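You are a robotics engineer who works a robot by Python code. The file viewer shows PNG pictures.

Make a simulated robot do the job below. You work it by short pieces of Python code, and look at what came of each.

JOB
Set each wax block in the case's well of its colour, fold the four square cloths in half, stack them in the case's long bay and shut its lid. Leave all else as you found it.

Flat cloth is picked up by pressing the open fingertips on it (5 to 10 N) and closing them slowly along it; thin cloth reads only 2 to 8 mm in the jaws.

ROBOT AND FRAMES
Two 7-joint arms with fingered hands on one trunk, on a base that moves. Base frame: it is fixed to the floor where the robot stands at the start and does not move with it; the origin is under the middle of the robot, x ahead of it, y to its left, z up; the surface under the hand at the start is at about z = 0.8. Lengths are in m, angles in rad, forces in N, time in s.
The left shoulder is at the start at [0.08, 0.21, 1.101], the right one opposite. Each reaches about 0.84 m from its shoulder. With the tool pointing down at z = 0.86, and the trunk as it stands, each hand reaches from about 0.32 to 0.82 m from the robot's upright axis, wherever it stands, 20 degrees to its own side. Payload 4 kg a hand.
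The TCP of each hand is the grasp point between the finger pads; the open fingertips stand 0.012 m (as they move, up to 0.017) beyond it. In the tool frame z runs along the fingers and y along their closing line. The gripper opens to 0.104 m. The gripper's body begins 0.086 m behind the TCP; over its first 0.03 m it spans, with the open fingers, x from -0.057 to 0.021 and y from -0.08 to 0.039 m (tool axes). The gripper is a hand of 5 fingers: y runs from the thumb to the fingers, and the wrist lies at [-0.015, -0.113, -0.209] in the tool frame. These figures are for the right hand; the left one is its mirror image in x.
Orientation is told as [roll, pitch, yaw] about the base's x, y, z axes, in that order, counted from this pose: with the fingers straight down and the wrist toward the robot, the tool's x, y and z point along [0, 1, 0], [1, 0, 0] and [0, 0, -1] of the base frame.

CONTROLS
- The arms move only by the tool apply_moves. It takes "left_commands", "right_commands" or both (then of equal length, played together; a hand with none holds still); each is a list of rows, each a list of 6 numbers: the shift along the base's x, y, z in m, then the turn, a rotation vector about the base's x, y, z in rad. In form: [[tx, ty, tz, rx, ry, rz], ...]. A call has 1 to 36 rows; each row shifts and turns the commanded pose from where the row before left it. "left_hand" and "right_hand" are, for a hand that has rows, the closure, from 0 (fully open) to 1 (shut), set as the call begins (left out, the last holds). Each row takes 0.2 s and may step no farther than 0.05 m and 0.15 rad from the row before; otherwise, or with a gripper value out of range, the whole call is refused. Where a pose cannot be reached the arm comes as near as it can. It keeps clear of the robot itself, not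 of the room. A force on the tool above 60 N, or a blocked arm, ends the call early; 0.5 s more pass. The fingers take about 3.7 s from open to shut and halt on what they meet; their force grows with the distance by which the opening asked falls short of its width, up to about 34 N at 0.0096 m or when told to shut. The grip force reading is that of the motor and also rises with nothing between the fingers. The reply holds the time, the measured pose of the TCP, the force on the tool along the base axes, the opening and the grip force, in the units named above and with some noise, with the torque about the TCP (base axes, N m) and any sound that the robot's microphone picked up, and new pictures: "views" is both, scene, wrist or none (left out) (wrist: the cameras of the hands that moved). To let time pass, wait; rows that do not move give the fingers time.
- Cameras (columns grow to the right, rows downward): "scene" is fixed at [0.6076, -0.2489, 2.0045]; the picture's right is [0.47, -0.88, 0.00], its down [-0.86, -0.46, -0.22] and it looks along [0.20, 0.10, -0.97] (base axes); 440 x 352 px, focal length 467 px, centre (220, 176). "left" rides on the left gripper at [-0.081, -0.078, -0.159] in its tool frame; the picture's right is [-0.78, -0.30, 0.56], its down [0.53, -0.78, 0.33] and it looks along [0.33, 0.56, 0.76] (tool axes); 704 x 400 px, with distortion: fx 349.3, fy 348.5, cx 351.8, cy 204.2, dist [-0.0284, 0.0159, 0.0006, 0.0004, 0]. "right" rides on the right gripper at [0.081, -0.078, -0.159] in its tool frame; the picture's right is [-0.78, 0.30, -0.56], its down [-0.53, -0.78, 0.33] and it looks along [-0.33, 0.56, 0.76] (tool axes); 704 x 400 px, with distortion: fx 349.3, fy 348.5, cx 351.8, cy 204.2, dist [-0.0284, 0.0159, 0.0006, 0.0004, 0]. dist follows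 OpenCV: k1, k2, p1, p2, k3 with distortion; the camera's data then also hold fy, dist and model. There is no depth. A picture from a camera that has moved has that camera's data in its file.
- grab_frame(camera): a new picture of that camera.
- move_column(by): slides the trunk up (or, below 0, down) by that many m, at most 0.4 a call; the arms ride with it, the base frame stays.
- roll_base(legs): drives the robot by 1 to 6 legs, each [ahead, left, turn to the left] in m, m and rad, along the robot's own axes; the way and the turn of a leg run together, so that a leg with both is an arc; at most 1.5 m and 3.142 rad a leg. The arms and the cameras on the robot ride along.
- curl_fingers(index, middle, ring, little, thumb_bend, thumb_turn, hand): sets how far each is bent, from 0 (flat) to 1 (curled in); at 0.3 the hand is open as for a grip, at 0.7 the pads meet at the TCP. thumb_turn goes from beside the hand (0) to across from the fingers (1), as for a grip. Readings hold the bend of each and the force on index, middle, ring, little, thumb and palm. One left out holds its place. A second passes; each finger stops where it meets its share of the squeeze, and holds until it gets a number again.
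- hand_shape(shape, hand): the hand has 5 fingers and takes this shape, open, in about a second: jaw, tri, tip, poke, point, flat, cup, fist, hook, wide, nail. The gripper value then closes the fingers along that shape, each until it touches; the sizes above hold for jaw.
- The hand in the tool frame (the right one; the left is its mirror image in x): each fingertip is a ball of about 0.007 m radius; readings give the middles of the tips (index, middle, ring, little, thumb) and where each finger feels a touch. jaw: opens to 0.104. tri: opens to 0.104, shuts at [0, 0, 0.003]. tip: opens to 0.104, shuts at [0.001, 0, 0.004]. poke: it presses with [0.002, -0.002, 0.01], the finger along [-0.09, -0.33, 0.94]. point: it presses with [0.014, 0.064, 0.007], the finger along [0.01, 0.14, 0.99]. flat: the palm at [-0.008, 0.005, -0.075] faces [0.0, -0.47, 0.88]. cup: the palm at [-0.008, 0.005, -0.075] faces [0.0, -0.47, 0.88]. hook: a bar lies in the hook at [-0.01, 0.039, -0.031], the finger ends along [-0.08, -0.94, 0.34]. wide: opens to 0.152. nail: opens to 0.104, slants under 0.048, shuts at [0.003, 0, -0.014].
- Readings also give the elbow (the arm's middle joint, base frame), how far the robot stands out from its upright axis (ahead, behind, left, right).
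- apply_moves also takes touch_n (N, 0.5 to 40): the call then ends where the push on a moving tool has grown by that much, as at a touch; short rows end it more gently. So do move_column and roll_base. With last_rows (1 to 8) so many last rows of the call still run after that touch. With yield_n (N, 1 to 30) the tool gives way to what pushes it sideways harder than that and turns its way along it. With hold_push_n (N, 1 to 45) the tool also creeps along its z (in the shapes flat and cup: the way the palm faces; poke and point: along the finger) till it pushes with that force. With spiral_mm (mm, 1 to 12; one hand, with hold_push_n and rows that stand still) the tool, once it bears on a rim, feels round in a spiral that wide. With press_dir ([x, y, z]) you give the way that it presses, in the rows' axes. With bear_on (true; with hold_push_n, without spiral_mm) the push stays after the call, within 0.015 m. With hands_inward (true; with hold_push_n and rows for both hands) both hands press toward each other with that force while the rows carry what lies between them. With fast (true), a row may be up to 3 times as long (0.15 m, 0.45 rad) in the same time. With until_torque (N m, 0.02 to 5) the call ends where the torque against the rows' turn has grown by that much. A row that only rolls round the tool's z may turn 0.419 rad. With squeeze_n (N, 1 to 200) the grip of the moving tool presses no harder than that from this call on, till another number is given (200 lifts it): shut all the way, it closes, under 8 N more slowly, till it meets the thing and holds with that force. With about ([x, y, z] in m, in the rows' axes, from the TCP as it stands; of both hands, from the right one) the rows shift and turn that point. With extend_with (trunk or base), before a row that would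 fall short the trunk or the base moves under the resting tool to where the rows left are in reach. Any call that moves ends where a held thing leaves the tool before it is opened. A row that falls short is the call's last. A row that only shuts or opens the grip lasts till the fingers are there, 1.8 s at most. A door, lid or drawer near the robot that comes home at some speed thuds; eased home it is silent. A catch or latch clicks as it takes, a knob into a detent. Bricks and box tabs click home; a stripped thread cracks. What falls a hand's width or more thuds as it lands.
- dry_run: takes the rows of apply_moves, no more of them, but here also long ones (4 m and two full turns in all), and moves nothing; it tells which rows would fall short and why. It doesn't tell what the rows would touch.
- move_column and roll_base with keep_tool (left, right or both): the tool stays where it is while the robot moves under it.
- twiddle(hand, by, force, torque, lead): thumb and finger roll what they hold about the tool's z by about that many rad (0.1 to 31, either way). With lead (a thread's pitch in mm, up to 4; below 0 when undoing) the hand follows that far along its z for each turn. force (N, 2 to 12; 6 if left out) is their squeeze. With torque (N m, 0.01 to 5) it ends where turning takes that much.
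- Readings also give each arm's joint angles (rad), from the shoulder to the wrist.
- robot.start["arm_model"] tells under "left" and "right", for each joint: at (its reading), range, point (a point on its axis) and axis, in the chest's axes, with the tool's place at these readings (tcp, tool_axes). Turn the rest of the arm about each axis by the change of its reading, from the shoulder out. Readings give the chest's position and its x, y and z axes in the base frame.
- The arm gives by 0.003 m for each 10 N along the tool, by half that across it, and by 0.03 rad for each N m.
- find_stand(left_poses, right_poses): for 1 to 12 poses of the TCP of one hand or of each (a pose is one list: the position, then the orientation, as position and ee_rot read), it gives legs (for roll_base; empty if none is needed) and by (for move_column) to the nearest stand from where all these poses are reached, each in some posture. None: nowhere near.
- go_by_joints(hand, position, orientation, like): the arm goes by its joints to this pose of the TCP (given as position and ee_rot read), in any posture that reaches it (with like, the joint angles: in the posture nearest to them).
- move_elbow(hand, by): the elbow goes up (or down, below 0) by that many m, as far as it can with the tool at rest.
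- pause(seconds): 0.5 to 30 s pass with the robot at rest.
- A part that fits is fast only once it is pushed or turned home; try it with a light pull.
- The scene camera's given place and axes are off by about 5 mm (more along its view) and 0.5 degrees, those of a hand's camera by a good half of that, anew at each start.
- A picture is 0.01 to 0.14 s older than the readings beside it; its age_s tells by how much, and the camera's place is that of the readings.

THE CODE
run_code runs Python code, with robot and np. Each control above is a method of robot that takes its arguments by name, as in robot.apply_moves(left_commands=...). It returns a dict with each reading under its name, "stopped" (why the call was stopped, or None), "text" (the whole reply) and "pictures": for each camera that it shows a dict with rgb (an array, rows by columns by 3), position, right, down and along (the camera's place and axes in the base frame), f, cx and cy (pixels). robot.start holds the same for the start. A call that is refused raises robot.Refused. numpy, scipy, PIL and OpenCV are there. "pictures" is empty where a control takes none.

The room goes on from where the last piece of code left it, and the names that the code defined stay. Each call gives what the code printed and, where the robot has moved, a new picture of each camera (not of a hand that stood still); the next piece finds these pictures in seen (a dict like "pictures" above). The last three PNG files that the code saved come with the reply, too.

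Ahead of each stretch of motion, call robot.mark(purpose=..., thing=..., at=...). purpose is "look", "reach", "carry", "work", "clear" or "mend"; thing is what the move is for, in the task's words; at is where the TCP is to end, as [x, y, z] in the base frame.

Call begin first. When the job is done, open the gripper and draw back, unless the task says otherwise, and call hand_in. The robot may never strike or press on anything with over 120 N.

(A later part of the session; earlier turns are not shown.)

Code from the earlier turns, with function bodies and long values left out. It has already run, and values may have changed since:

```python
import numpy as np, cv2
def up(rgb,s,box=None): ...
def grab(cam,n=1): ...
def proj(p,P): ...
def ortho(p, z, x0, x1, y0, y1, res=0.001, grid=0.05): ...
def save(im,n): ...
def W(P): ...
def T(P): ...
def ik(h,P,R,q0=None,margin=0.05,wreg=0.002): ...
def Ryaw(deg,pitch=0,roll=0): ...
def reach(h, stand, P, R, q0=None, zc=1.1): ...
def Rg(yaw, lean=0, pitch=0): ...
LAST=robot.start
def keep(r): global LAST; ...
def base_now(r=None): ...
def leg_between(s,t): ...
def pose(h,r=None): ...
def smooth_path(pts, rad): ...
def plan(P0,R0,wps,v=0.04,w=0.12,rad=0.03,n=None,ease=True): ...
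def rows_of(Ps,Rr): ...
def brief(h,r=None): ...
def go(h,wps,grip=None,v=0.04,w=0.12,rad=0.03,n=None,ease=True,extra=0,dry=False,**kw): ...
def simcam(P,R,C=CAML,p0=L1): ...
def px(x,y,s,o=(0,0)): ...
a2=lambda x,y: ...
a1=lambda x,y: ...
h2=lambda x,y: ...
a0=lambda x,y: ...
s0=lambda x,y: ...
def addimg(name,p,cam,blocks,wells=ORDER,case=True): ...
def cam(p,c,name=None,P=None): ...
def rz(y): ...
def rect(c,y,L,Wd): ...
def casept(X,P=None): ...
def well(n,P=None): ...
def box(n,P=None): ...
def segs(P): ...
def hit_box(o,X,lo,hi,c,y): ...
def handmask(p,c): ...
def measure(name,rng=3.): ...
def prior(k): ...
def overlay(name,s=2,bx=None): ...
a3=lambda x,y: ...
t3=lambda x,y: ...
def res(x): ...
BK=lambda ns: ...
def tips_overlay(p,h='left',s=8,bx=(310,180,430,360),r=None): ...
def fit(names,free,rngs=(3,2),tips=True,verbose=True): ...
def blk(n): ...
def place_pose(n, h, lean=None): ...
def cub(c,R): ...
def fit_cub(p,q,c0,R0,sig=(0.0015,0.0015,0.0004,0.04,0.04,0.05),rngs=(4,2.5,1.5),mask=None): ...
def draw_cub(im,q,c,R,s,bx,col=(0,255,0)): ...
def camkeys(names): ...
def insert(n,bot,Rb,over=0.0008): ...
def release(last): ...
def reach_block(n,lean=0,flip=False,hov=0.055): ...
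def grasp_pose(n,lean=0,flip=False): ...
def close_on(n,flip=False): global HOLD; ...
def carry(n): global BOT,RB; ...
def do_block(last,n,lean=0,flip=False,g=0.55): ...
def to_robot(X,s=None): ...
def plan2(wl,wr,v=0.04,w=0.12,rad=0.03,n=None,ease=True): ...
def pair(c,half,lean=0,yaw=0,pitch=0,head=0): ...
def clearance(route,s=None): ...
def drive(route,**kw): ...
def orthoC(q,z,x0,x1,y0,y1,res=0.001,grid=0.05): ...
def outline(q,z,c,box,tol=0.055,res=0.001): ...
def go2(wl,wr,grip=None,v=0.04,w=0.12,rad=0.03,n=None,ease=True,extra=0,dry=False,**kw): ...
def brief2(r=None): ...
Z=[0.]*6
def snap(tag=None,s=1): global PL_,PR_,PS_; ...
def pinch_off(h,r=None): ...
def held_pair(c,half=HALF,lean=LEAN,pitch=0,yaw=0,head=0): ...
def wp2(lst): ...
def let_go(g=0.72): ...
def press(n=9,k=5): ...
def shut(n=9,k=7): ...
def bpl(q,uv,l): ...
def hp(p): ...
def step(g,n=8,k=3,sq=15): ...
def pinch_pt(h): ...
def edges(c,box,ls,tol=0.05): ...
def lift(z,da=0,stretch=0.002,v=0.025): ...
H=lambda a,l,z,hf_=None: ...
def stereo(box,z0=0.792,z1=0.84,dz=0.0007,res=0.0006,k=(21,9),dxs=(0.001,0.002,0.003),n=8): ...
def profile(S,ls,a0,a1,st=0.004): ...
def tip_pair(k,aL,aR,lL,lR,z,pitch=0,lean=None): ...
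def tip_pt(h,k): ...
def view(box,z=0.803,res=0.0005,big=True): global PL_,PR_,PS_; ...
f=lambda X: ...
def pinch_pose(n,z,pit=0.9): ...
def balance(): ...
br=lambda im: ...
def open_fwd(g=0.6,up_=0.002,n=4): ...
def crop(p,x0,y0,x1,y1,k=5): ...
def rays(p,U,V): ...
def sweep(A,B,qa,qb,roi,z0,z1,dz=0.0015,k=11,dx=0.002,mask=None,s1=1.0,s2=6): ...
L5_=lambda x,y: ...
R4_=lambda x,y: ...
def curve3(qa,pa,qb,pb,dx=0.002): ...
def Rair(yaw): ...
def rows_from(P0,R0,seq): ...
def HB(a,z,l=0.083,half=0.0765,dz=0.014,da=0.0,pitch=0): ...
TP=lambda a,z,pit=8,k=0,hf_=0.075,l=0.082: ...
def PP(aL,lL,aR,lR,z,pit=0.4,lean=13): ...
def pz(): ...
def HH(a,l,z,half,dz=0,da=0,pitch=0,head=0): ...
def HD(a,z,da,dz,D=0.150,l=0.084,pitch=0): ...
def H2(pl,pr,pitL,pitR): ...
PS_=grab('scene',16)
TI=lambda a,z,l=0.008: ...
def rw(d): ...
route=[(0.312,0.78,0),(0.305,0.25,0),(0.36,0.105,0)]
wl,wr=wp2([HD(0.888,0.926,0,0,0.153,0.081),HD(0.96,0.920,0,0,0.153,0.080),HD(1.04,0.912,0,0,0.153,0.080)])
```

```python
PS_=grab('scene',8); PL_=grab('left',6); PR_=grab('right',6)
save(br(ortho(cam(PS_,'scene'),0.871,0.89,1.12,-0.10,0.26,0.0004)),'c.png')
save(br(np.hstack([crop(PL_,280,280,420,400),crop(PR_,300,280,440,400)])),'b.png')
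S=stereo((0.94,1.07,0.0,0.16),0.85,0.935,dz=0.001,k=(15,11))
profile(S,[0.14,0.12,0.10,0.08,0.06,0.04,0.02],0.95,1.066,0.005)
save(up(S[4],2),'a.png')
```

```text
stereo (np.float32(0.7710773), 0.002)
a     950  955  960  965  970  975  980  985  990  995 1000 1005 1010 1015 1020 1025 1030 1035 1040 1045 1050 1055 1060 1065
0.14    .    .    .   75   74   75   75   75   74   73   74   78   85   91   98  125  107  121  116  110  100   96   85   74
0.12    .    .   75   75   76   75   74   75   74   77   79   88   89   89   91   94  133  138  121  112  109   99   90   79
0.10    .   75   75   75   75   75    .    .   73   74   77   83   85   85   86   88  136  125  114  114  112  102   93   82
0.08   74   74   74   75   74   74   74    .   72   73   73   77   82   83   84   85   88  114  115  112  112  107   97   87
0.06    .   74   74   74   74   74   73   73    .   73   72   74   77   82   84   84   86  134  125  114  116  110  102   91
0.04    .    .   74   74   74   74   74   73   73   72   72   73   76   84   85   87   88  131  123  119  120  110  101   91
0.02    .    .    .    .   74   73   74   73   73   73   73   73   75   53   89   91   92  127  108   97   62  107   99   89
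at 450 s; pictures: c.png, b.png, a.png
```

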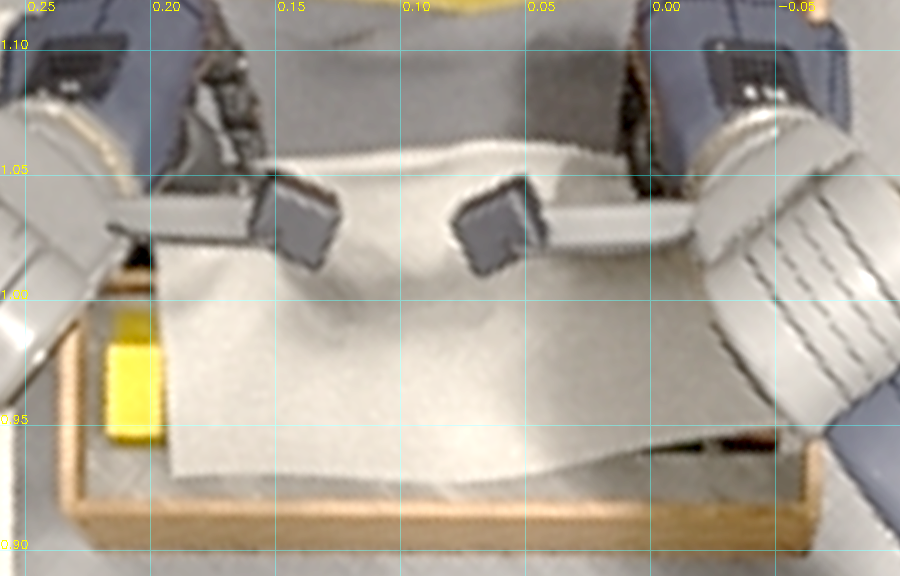

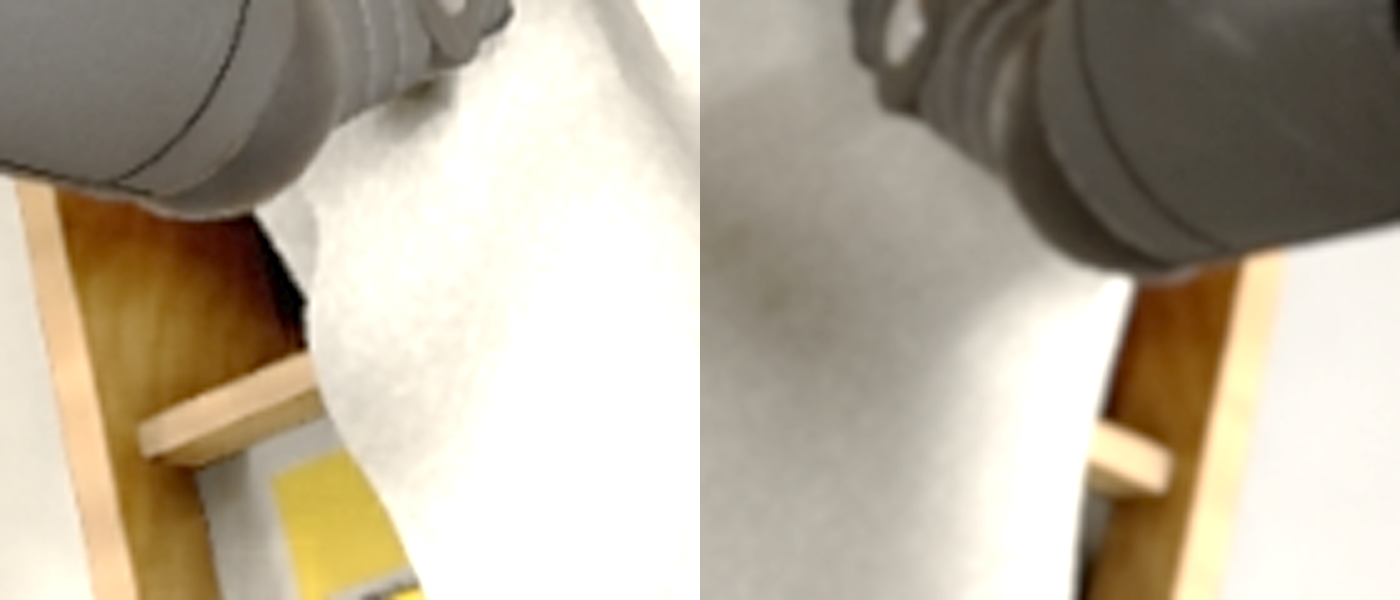

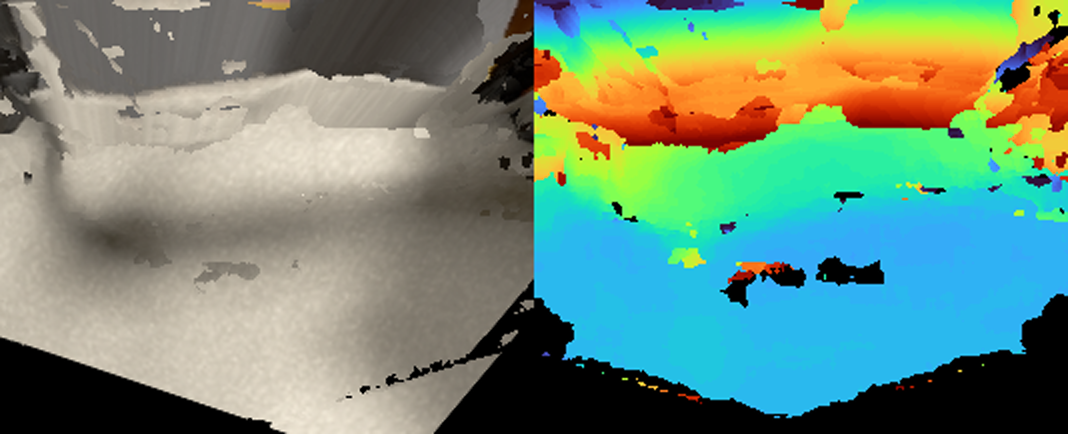

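```python
def HW(a,z,p,l=0.080,h=0.0765): return H2([a,l+h,z],[a,l-h,z],p,p)
wl,wr=wp2([HW(1.075,0.888,-6),HW(1.105,0.868,-14),HW(1.136,0.847,-22)])
go2(wl,wr,v=0.010,w=0.05,dry=True)
go2(wl,wr,v=0.010,w=0.05,extra=1); print(pinch_pt('left'),pinch_pt('right'))
print([T(np.array(LAST[h+'_elbow'])).round(3) for h in ['left','right']])
view((0.96,1.20,-0.09,0.25),0.82)
save(br(ortho(cam(PS_,'scene'),0.83,0.89,1.20,-0.10,0.26,0.0004)),'b.png')
```

```text
0.153 0.153 0.153 13 ['every row is in reach']
left t=453.1 P [1.1371 0.1584 0.8508] rpy [-14.2 -21.5   5.5] F [-0.8 -5.1  1. ] open 0.001 grip 15.0 ff [0.0, 0.0, 0.0, 0.0, 0.0, 0.0]
right t=453.1 P [1.136  0.004  0.8503] rpy [ 14.  -21.   -5.1] F [0.8 2.1 2.3] open 0.0026 grip 14.9 ff [0.0, 0.1, 0.0, 0.1, 0.0, 0.0]
   >> stops so far: 1
[1.1355 0.1559 0.8473] [1.1362 0.0038 0.8469]
[array([0.724, 0.407, 0.997]), array([ 0.705, -0.218,  1.022])]
at 453 s; pictures: scene, right, left, a.png, c.png, b.png
```

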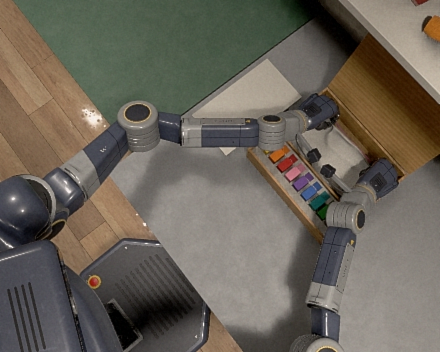

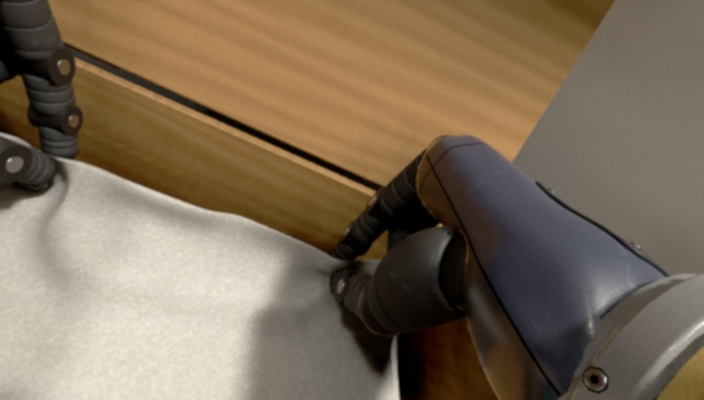

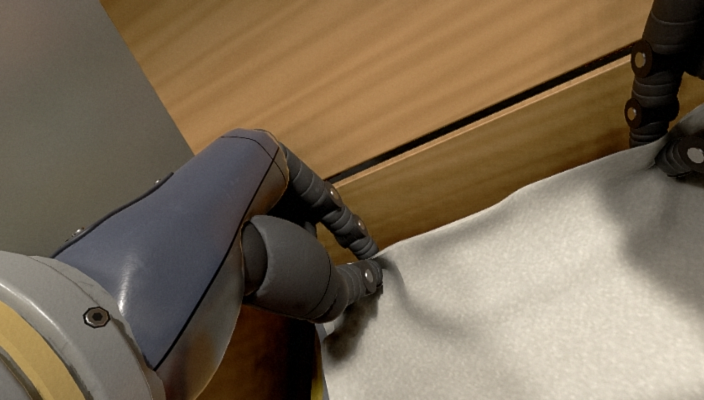

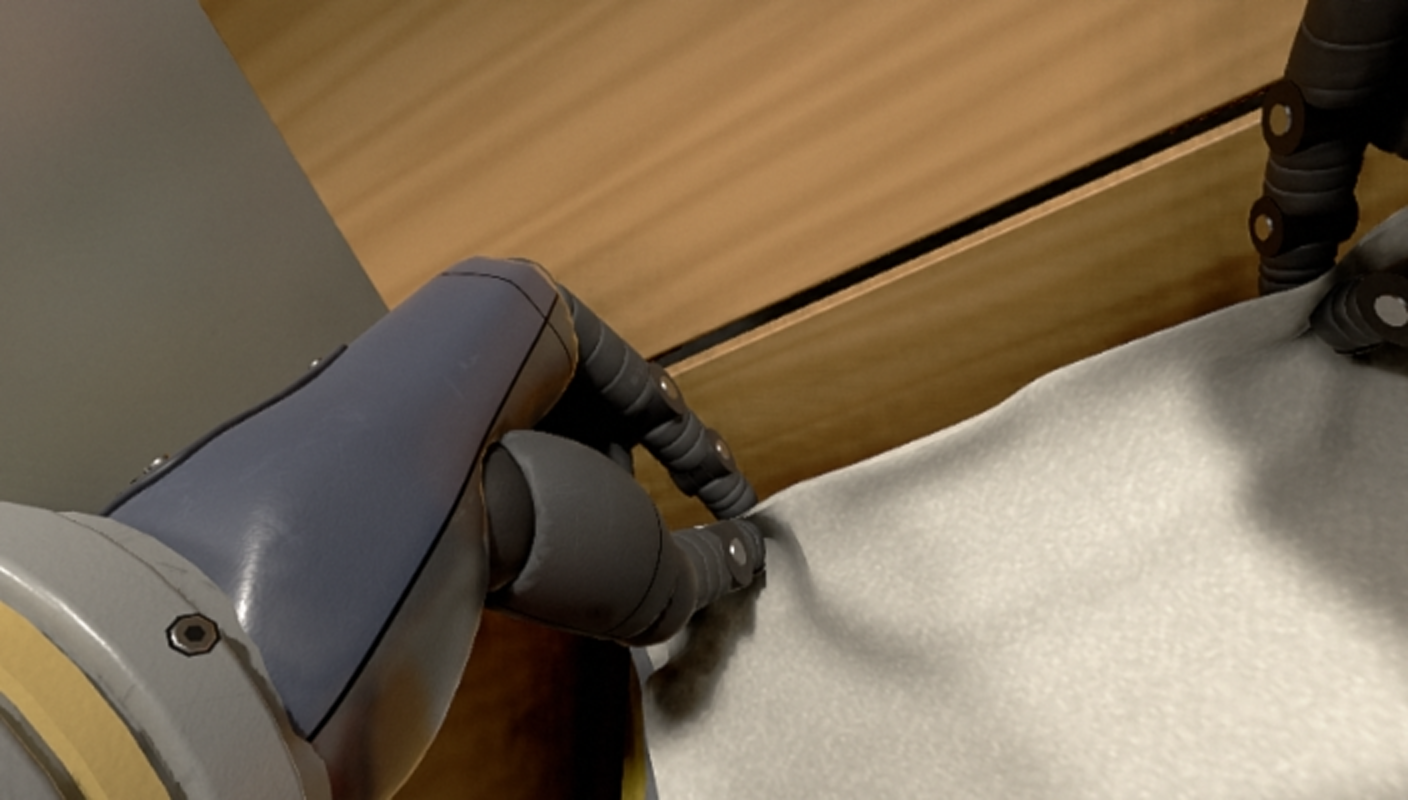

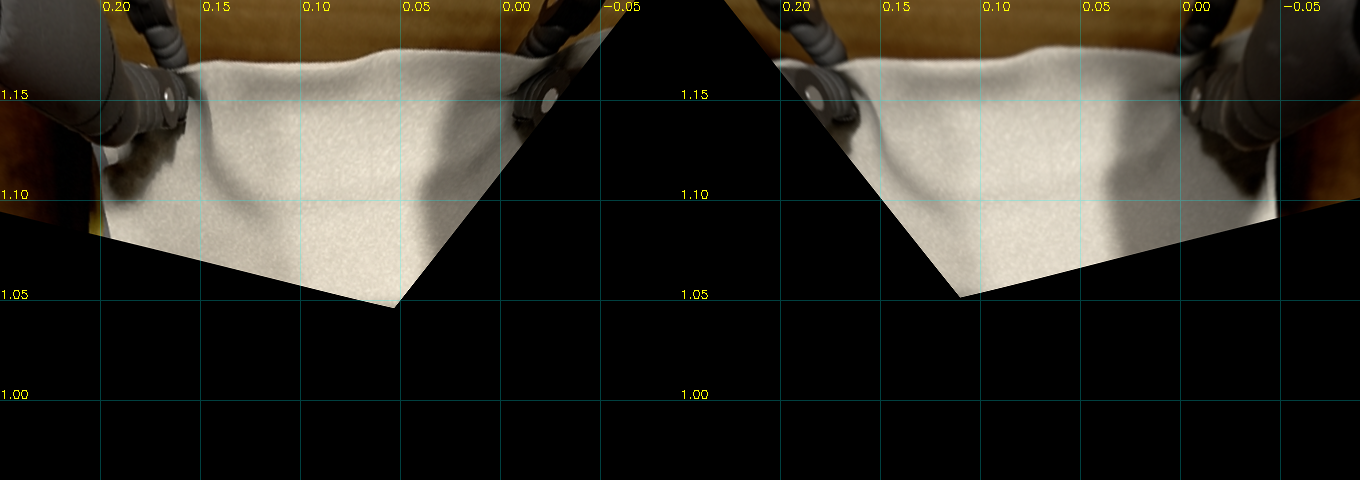

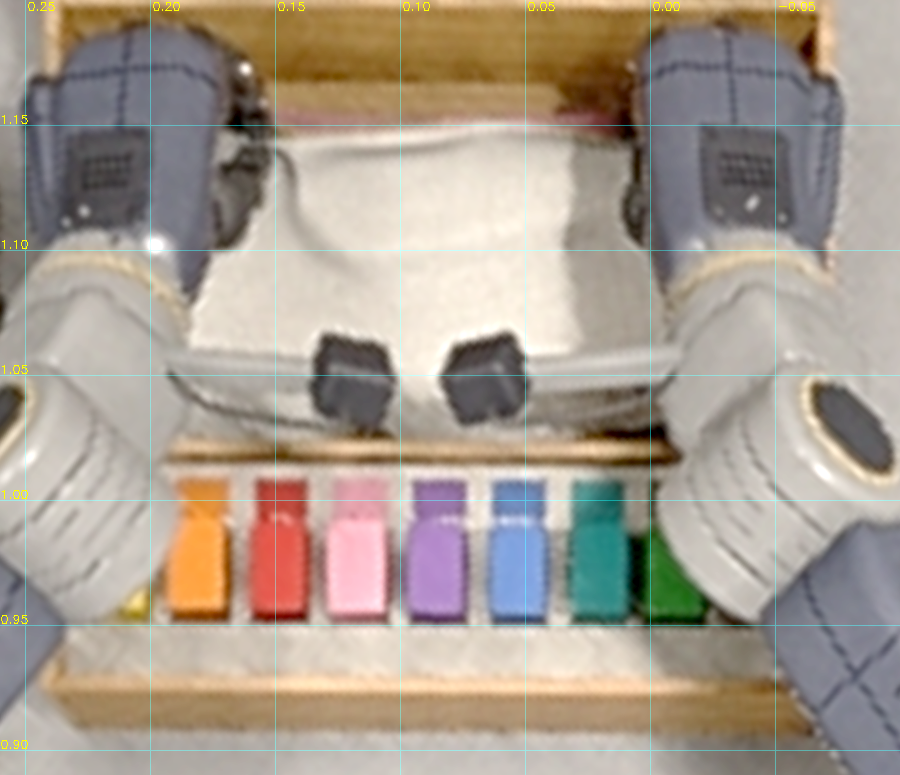

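```python
wl,wr=wp2([HW(1.143,0.834,-23.5)])
go2(wl,wr,v=0.006,w=0.05,extra=0); print(pinch_pt('left'),pinch_pt('right'))
Pp=pair([1.04,0.085,0.965],0.08,13)
robot.mark(purpose="clear",thing="white cloth",at=W(Pp[1][0]).tolist())
r=keep(robot.apply_moves(left_commands=[Z]*4,right_commands=[Z]*4,left_hand=0.80,right_hand=0.80)); brief2()
for h in ['left','right']: print(h, tip_pt(h,0).round(4), tip_pt(h,4).round(4))
(PLn,RLn),(PRn,RRn)=pose('left'),pose('right')
go2([(PLn+[-0.006,0,0.05],None)],[(PRn+[-0.006,0,0.05],None)],v=0.014)
view((0.96,1.20,-0.09,0.25),0.82)
```

```text
0.153 left t=454.7 P [1.1448 0.1604 0.838 ] rpy [-14.  -22.6   5.5] F [ 0.  -2.2  2.5] open 0.001 grip 14.9 ff [0.1, 0.0, 0.0, 0.0, 0.0, 0.0]
right t=454.7 P [1.143  0.0032 0.837 ] rpy [ 14.3 -23.1  -5.6] F [1.  2.  3.4] open 0.0026 grip 15.4 ff [0.0, 0.1, 0.0, 0.1, 0.1, 0.0]
   >> stops so far: 1
[1.1433 0.1579 0.8345] [1.1433 0.003  0.8336]
left t=456.3 P [1.1448 0.1604 0.838 ] rpy [-14.1 -22.6   5.5] F [ 0.2 -2.1  2.5] open 0.0211 grip 0.1 ff [0.0, 0.0, 0.0, 0.1, 0.1, 0.2]
right t=456.3 P [1.143  0.0033 0.837 ] rpy [ 14.3 -23.1  -5.6] F [1.  1.8 3.4] open 0.0211 grip 0.0 ff [0.2, 0.0, 0.0, 0.0, 0.1, 0.0]
   >> stops so far: 1
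left [1.1627 0.1608 0.841 ] [1.1286 0.1582 0.8286]
right [1.1603 0.0029 0.8401] [1.1271 0.0055 0.826 ]
left t=457.8 P [1.1388 0.1606 0.8878] rpy [-14.1 -22.6   5.6] F [-0.2 -3.7  1.6] open 0.0211 grip 0.1 ff [0.1, 0.1, 0.0, 0.0, 0.1, 0.0]
right t=457.8 P [1.1372 0.0031 0.8877] rpy [ 14.2 -23.1  -5.7] F [2.7 0.7 1.1] open 0.0211 grip 0.1 ff [0.0, 0.1, 0.1, 0.0, 0.1, 0.0]
   >> stops so far: 1
at 458 s; pictures: scene, right, left, a.png, c.png
```

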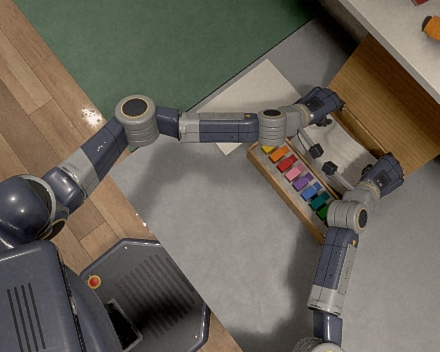

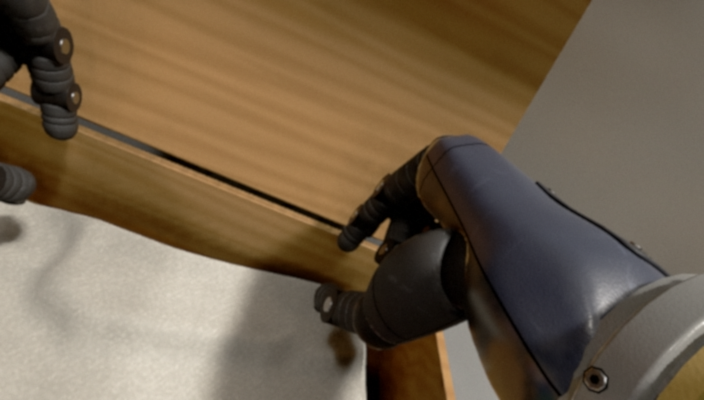

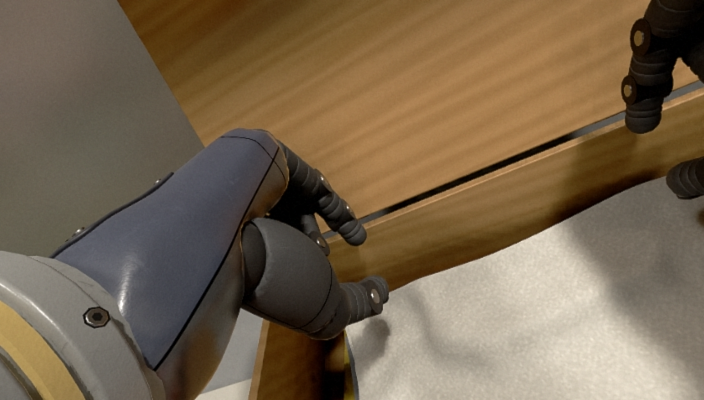

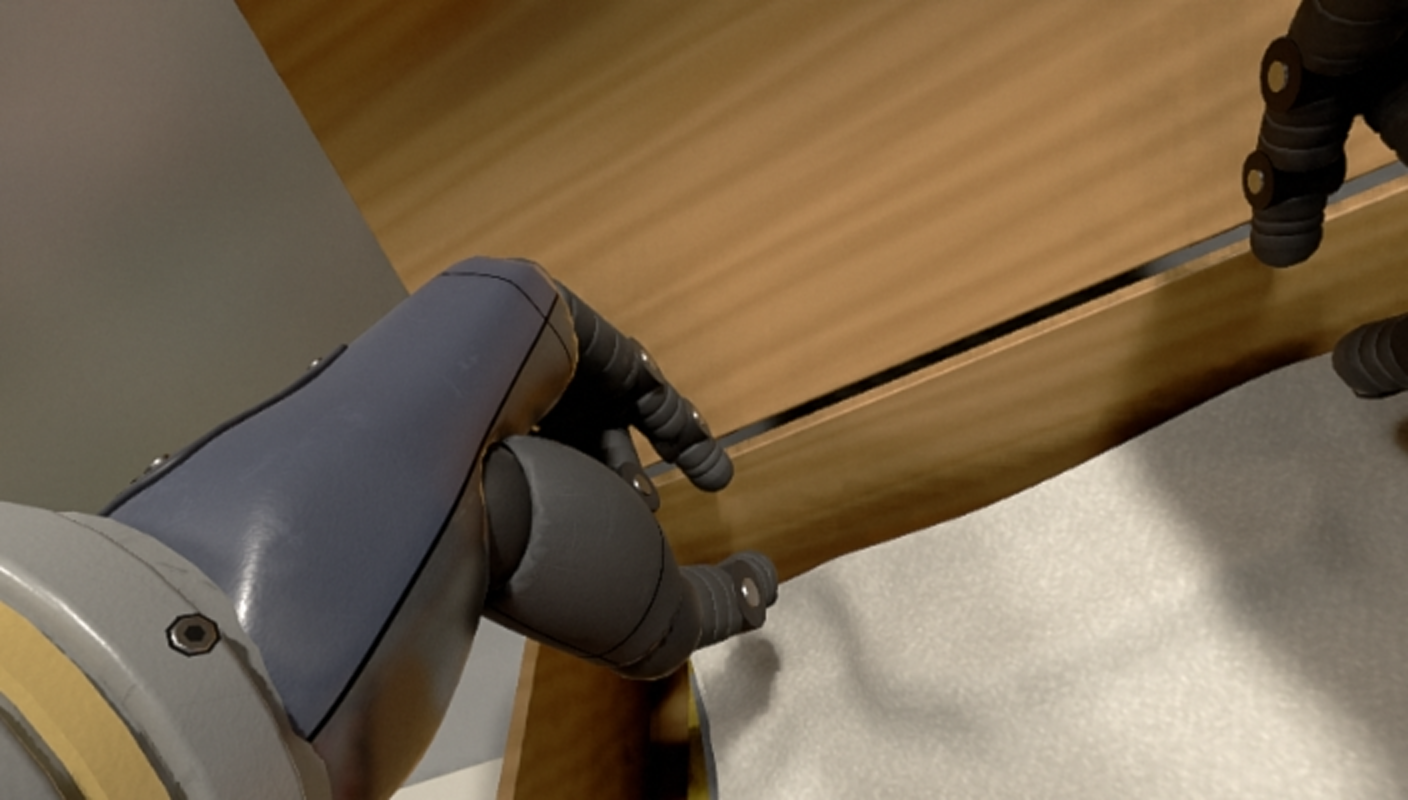

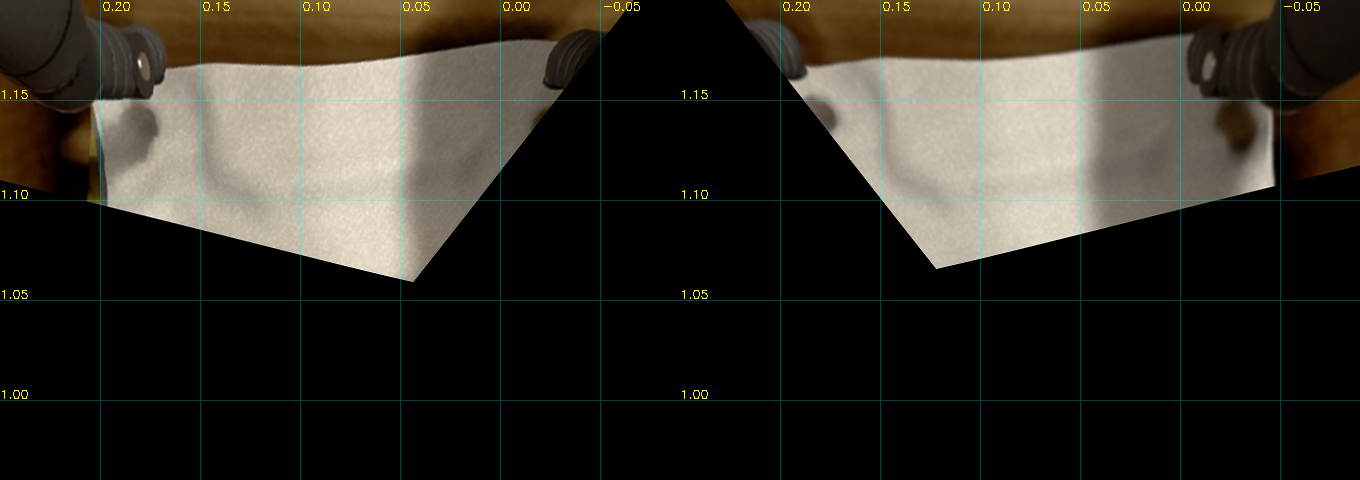

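```python
Pp=pair([1.05,0.085,0.965],0.08,13)
wl,wr=wp2([Pp]); go2(wl,wr,v=0.03,w=0.08,extra=1)
view((0.99,1.20,-0.08,0.25),0.818)
S=stereo((1.02,1.18,-0.06,0.22),0.80,0.86,dz=0.001)
save(S[4],'b.png')
profile(S,[0.19,0.17,0.15,0.12,0.09,0.06,0.03,0.0,-0.03],1.025,1.175,0.006)
```

```text
left t=459.7 P [1.0496 0.165  0.9658] rpy [-13.    0.   -0.2] F [ 0.8 -2.7  2.1] open 0.0211 grip 0.0 ff [0.0, 0.1, 0.0, 0.0, 0.1, 0.0]
right t=459.7 P [1.049  0.0051 0.9648] rpy [13.   0.1  0. ] F [2.8 2.3 0.7] open 0.0211 grip 0.1 ff [0.0, 0.1, 0.1, 0.0, 0.0, 0.0]
   >> stops so far: 1
stereo (np.float32(0.8749292), 0.001)
a    1025 1031 1037 1043 1049 1055 1061 1067 1073 1079 1085 1091 1097 1103 1109 1115 1121 1127 1133 1139 1145 1151 1157 1163 1169 1175
0.19   16   17   20   21   21   21   20    6    .    .    .    .   61   35   34   31   28   27   15    .   58   48   39   31   26   17
0.17   15   32    3   18   18   19   57   18   17   16   34   18   18   23   24   28   29   28   24   56   46   34   26   37   27   14
0.15   13   14    3   16   16   19   18   18   17   17   16   16   16   16   17   21   24   24   26   56   47   37   29   35   26   17
0.12   11   18   14   16   17   16   40   18   17   16   15   17   20   23   29   30   34   31   32   56   62   53   45   36   26   16
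0.09   10   16   16    .   44   43   17   17   17   16   16   16   19   21   27   29   28   28   62   58   48   35   29   19   27   17
0.06    9    3    5   22   22   14   16   14   18   15   11   16   10    4   13   26   25   24   21   61   51   59   51   42   32   23
0.03   11    3   20    .   15   17   17   18   17   18   17   17   14   17    6   18   27   25   34   24   58   62   36   29   21   11
0.00   38   34   49   21   47    6   17   14   16    .   18   15   17   18   22   18   20   19   14   26   62   55   44   33   43   17
-0.03    3    7   15   16   10    .    .    .    .   19    .   41   39   38   37   22   30   23   29   19    .    .    .    .    .    .
at 460 s; pictures: scene, right, left, a.png, c.png, b.png
```

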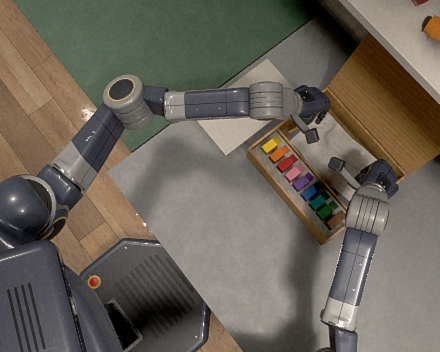

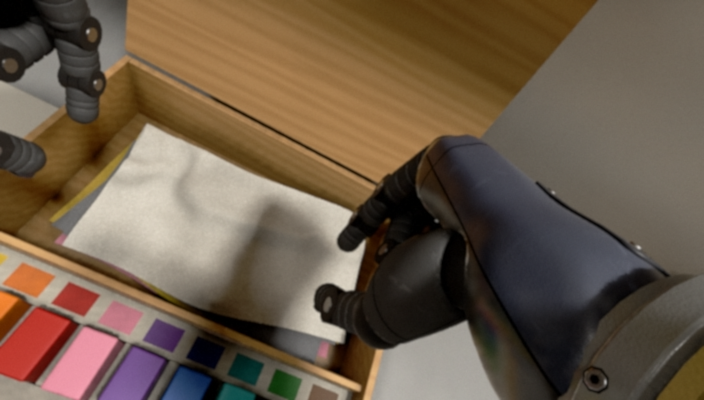

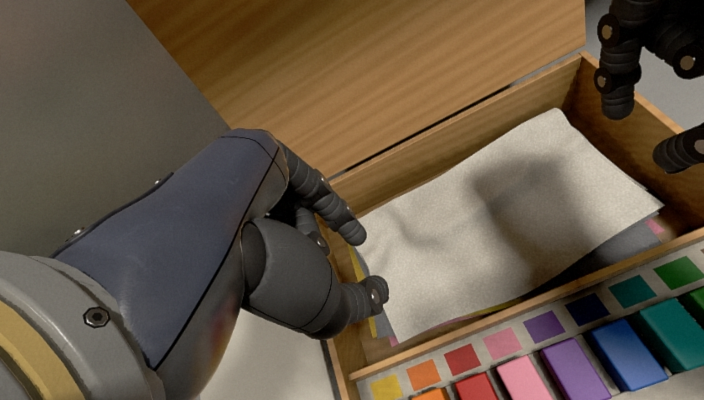

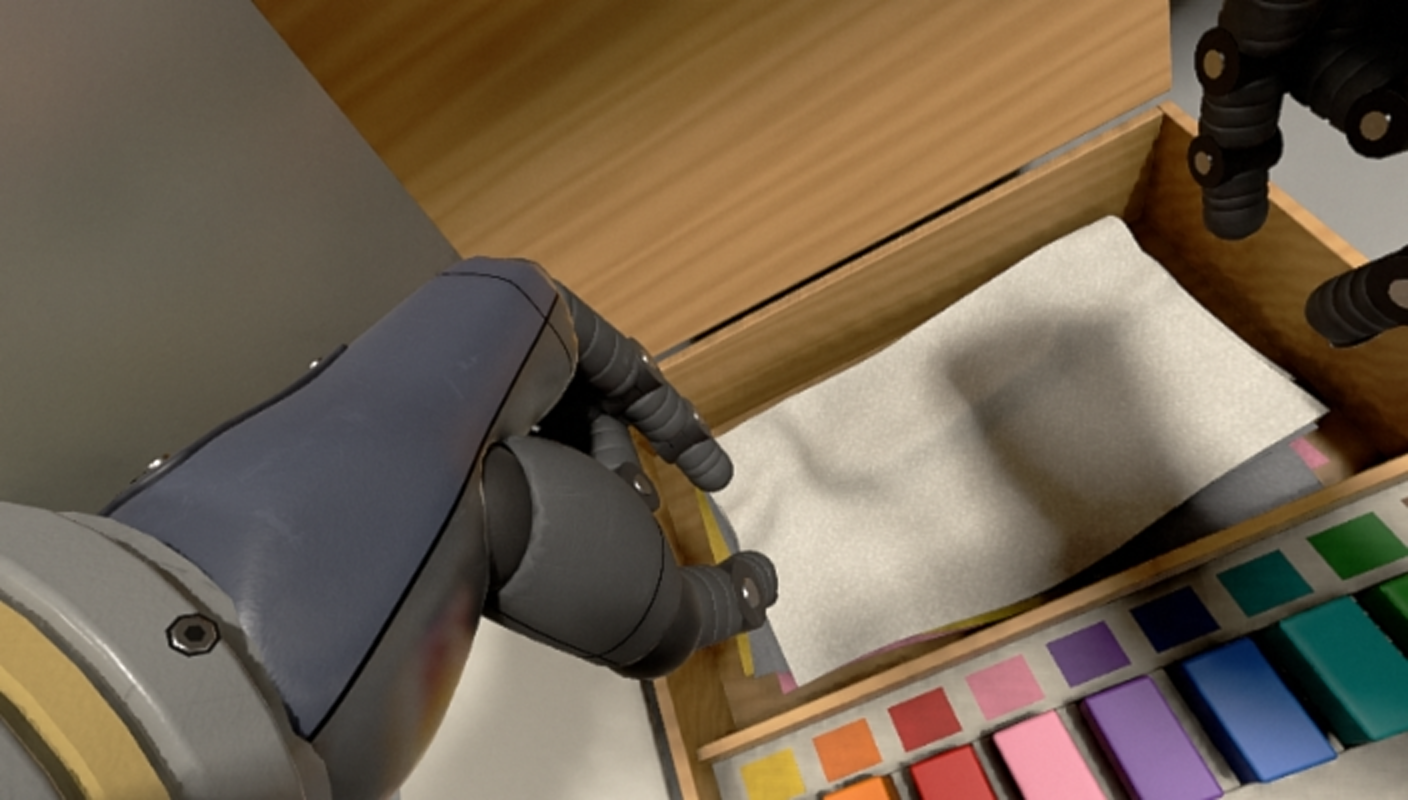

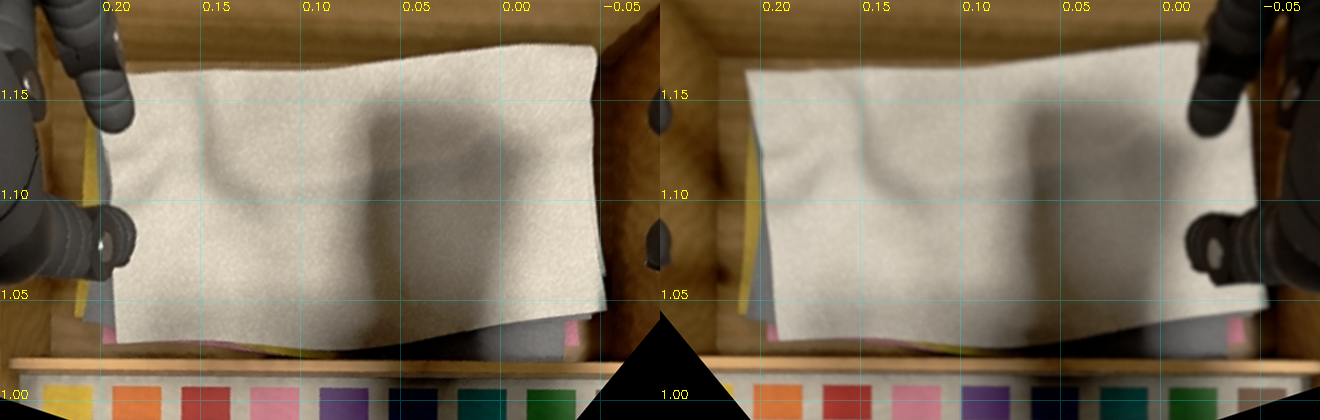

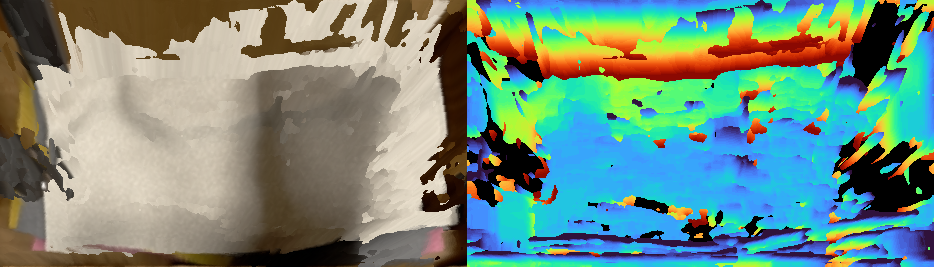

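```python
PL_=grab('left',12); PR_=grab('right',12); PS_=grab('scene',8)
A=np.hstack([crop(PL_,320,205,440,355,5),crop(PR_,40,115,160,265,5)])
save(A,'a.png')
B=np.hstack([crop(PL_,560,100,690,260,5),crop(PR_,280,215,410,375,5)])
save(B,'b.png')
save(br(ortho(cam(PS_,'scene'),0.85,0.89,1.20,-0.10,0.26,0.0004)),'c.png')
```

```text
at 460 s; pictures: a.png, b.png, c.png
```

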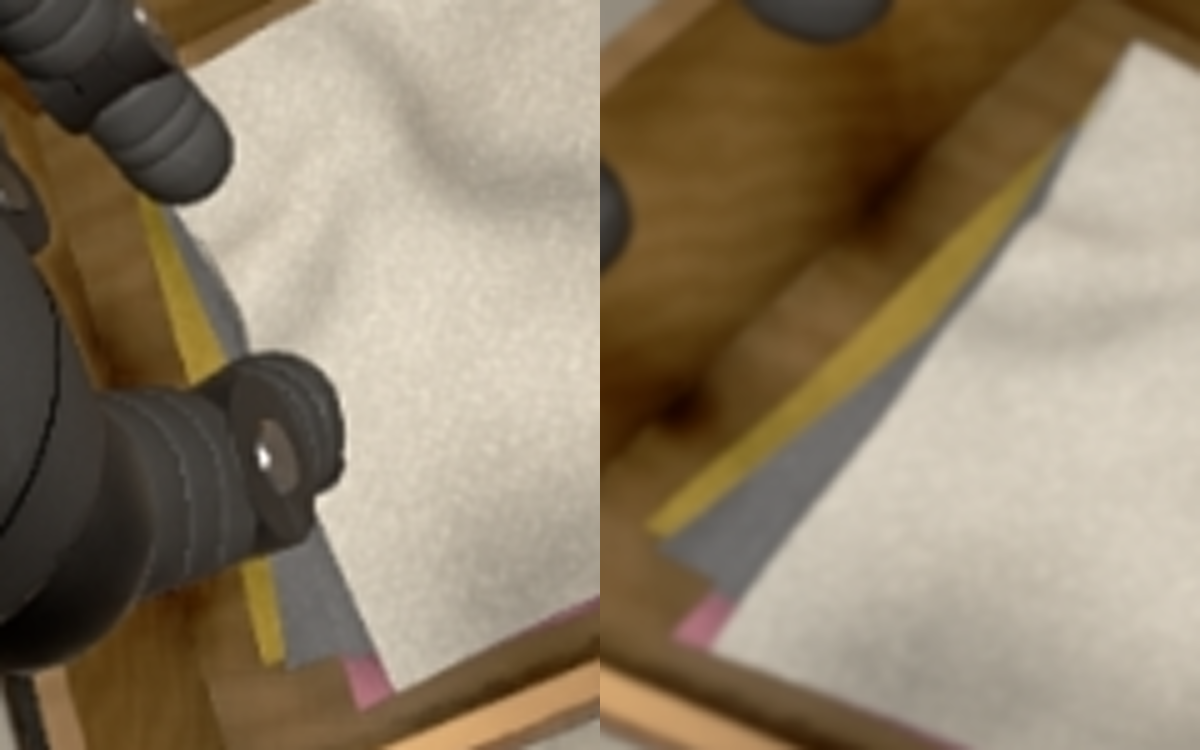

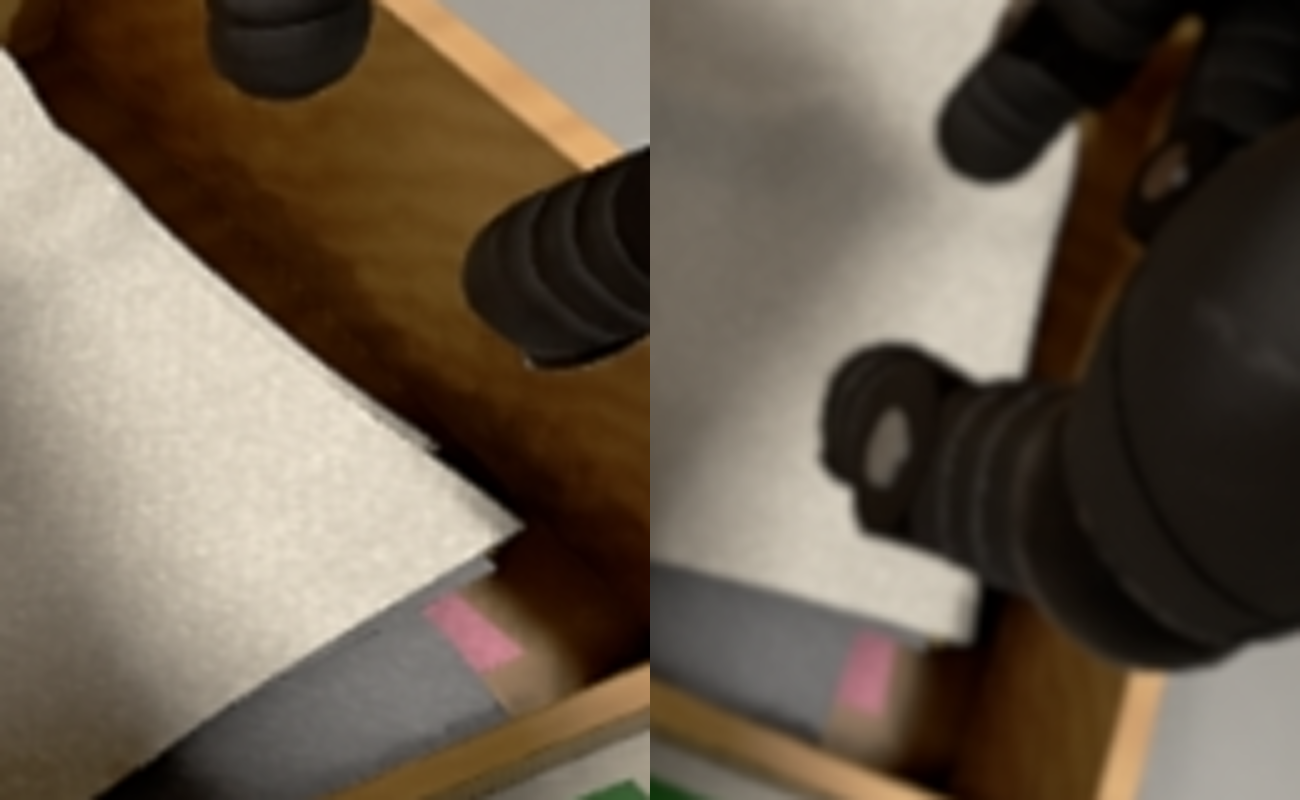

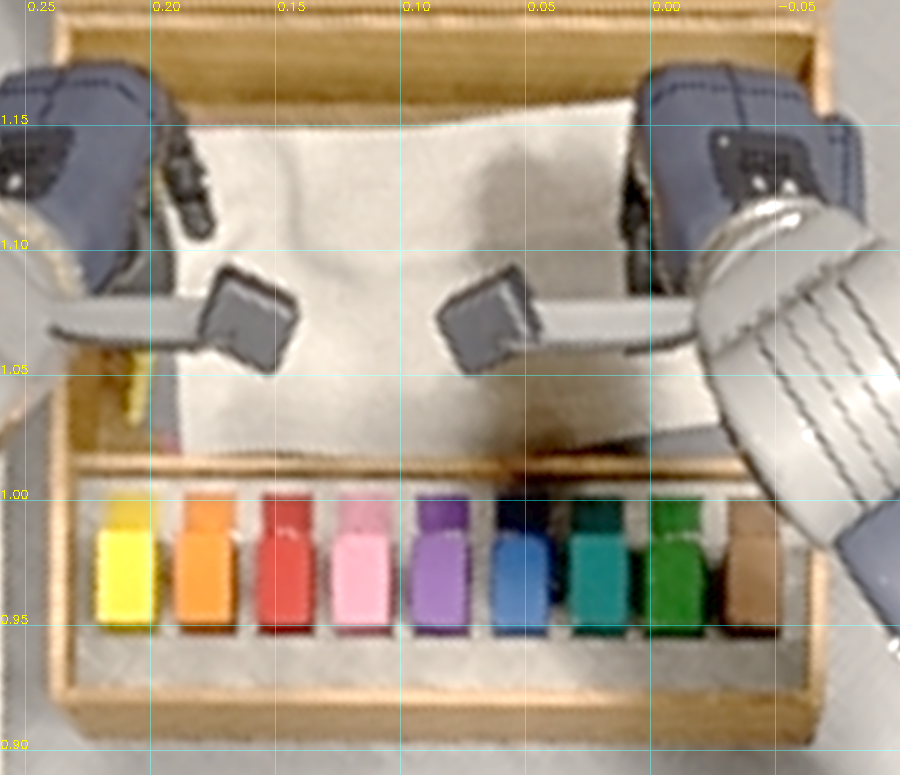

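```python
# right hand seen from left cam: rectify on the hand's closing plane
P,R=pose('right'); q=cam(PL_,'left')
def toolplane(q,img,P,R,x=0.0,y0=-0.07,y1=0.06,z0=-0.09,z1=0.03,res=0.0002):
    ys=np.arange(y0,y1,res); zs=np.arange(z0,z1,res); Y,Zz=np.meshgrid(ys,zs)
    X=P+np.stack([Y*0+x,Y,Zz],-1)@R.T; u=proj(q,X).astype(np.float32); im=cv2.remap(img,u[...,0],u[...,1],1); im=br(im).copy()
    for y in np.arange(np.ceil(y0*100),y1*100): 
        c=int((y/100-y0)/res); cv2.line(im,(c,0),(c,im.shape[0]),(0,255,255),1); cv2.putText(im,'%d'%y,(c+2,12),0,0.4,(255,255,0),1)
    for z in np.arange(np.ceil(z0*100),z1*100):
        c=int((z/100-z0)/res); cv2.line(im,(0,c),(im.shape[1],c),(0,255,255),1); cv2.putText(im,'%d'%z,(2,c-2),0,0.4,(255,255,0),1)
    return im
PLn,RLn=pose('left')
save(np.hstack([toolplane(q,PL_['rgb'],P,R),toolplane(cam(PR_,'right'),PR_['rgb'],P,R)]),'a.png')
```

```text
at 460 s; pictures: a.png
```

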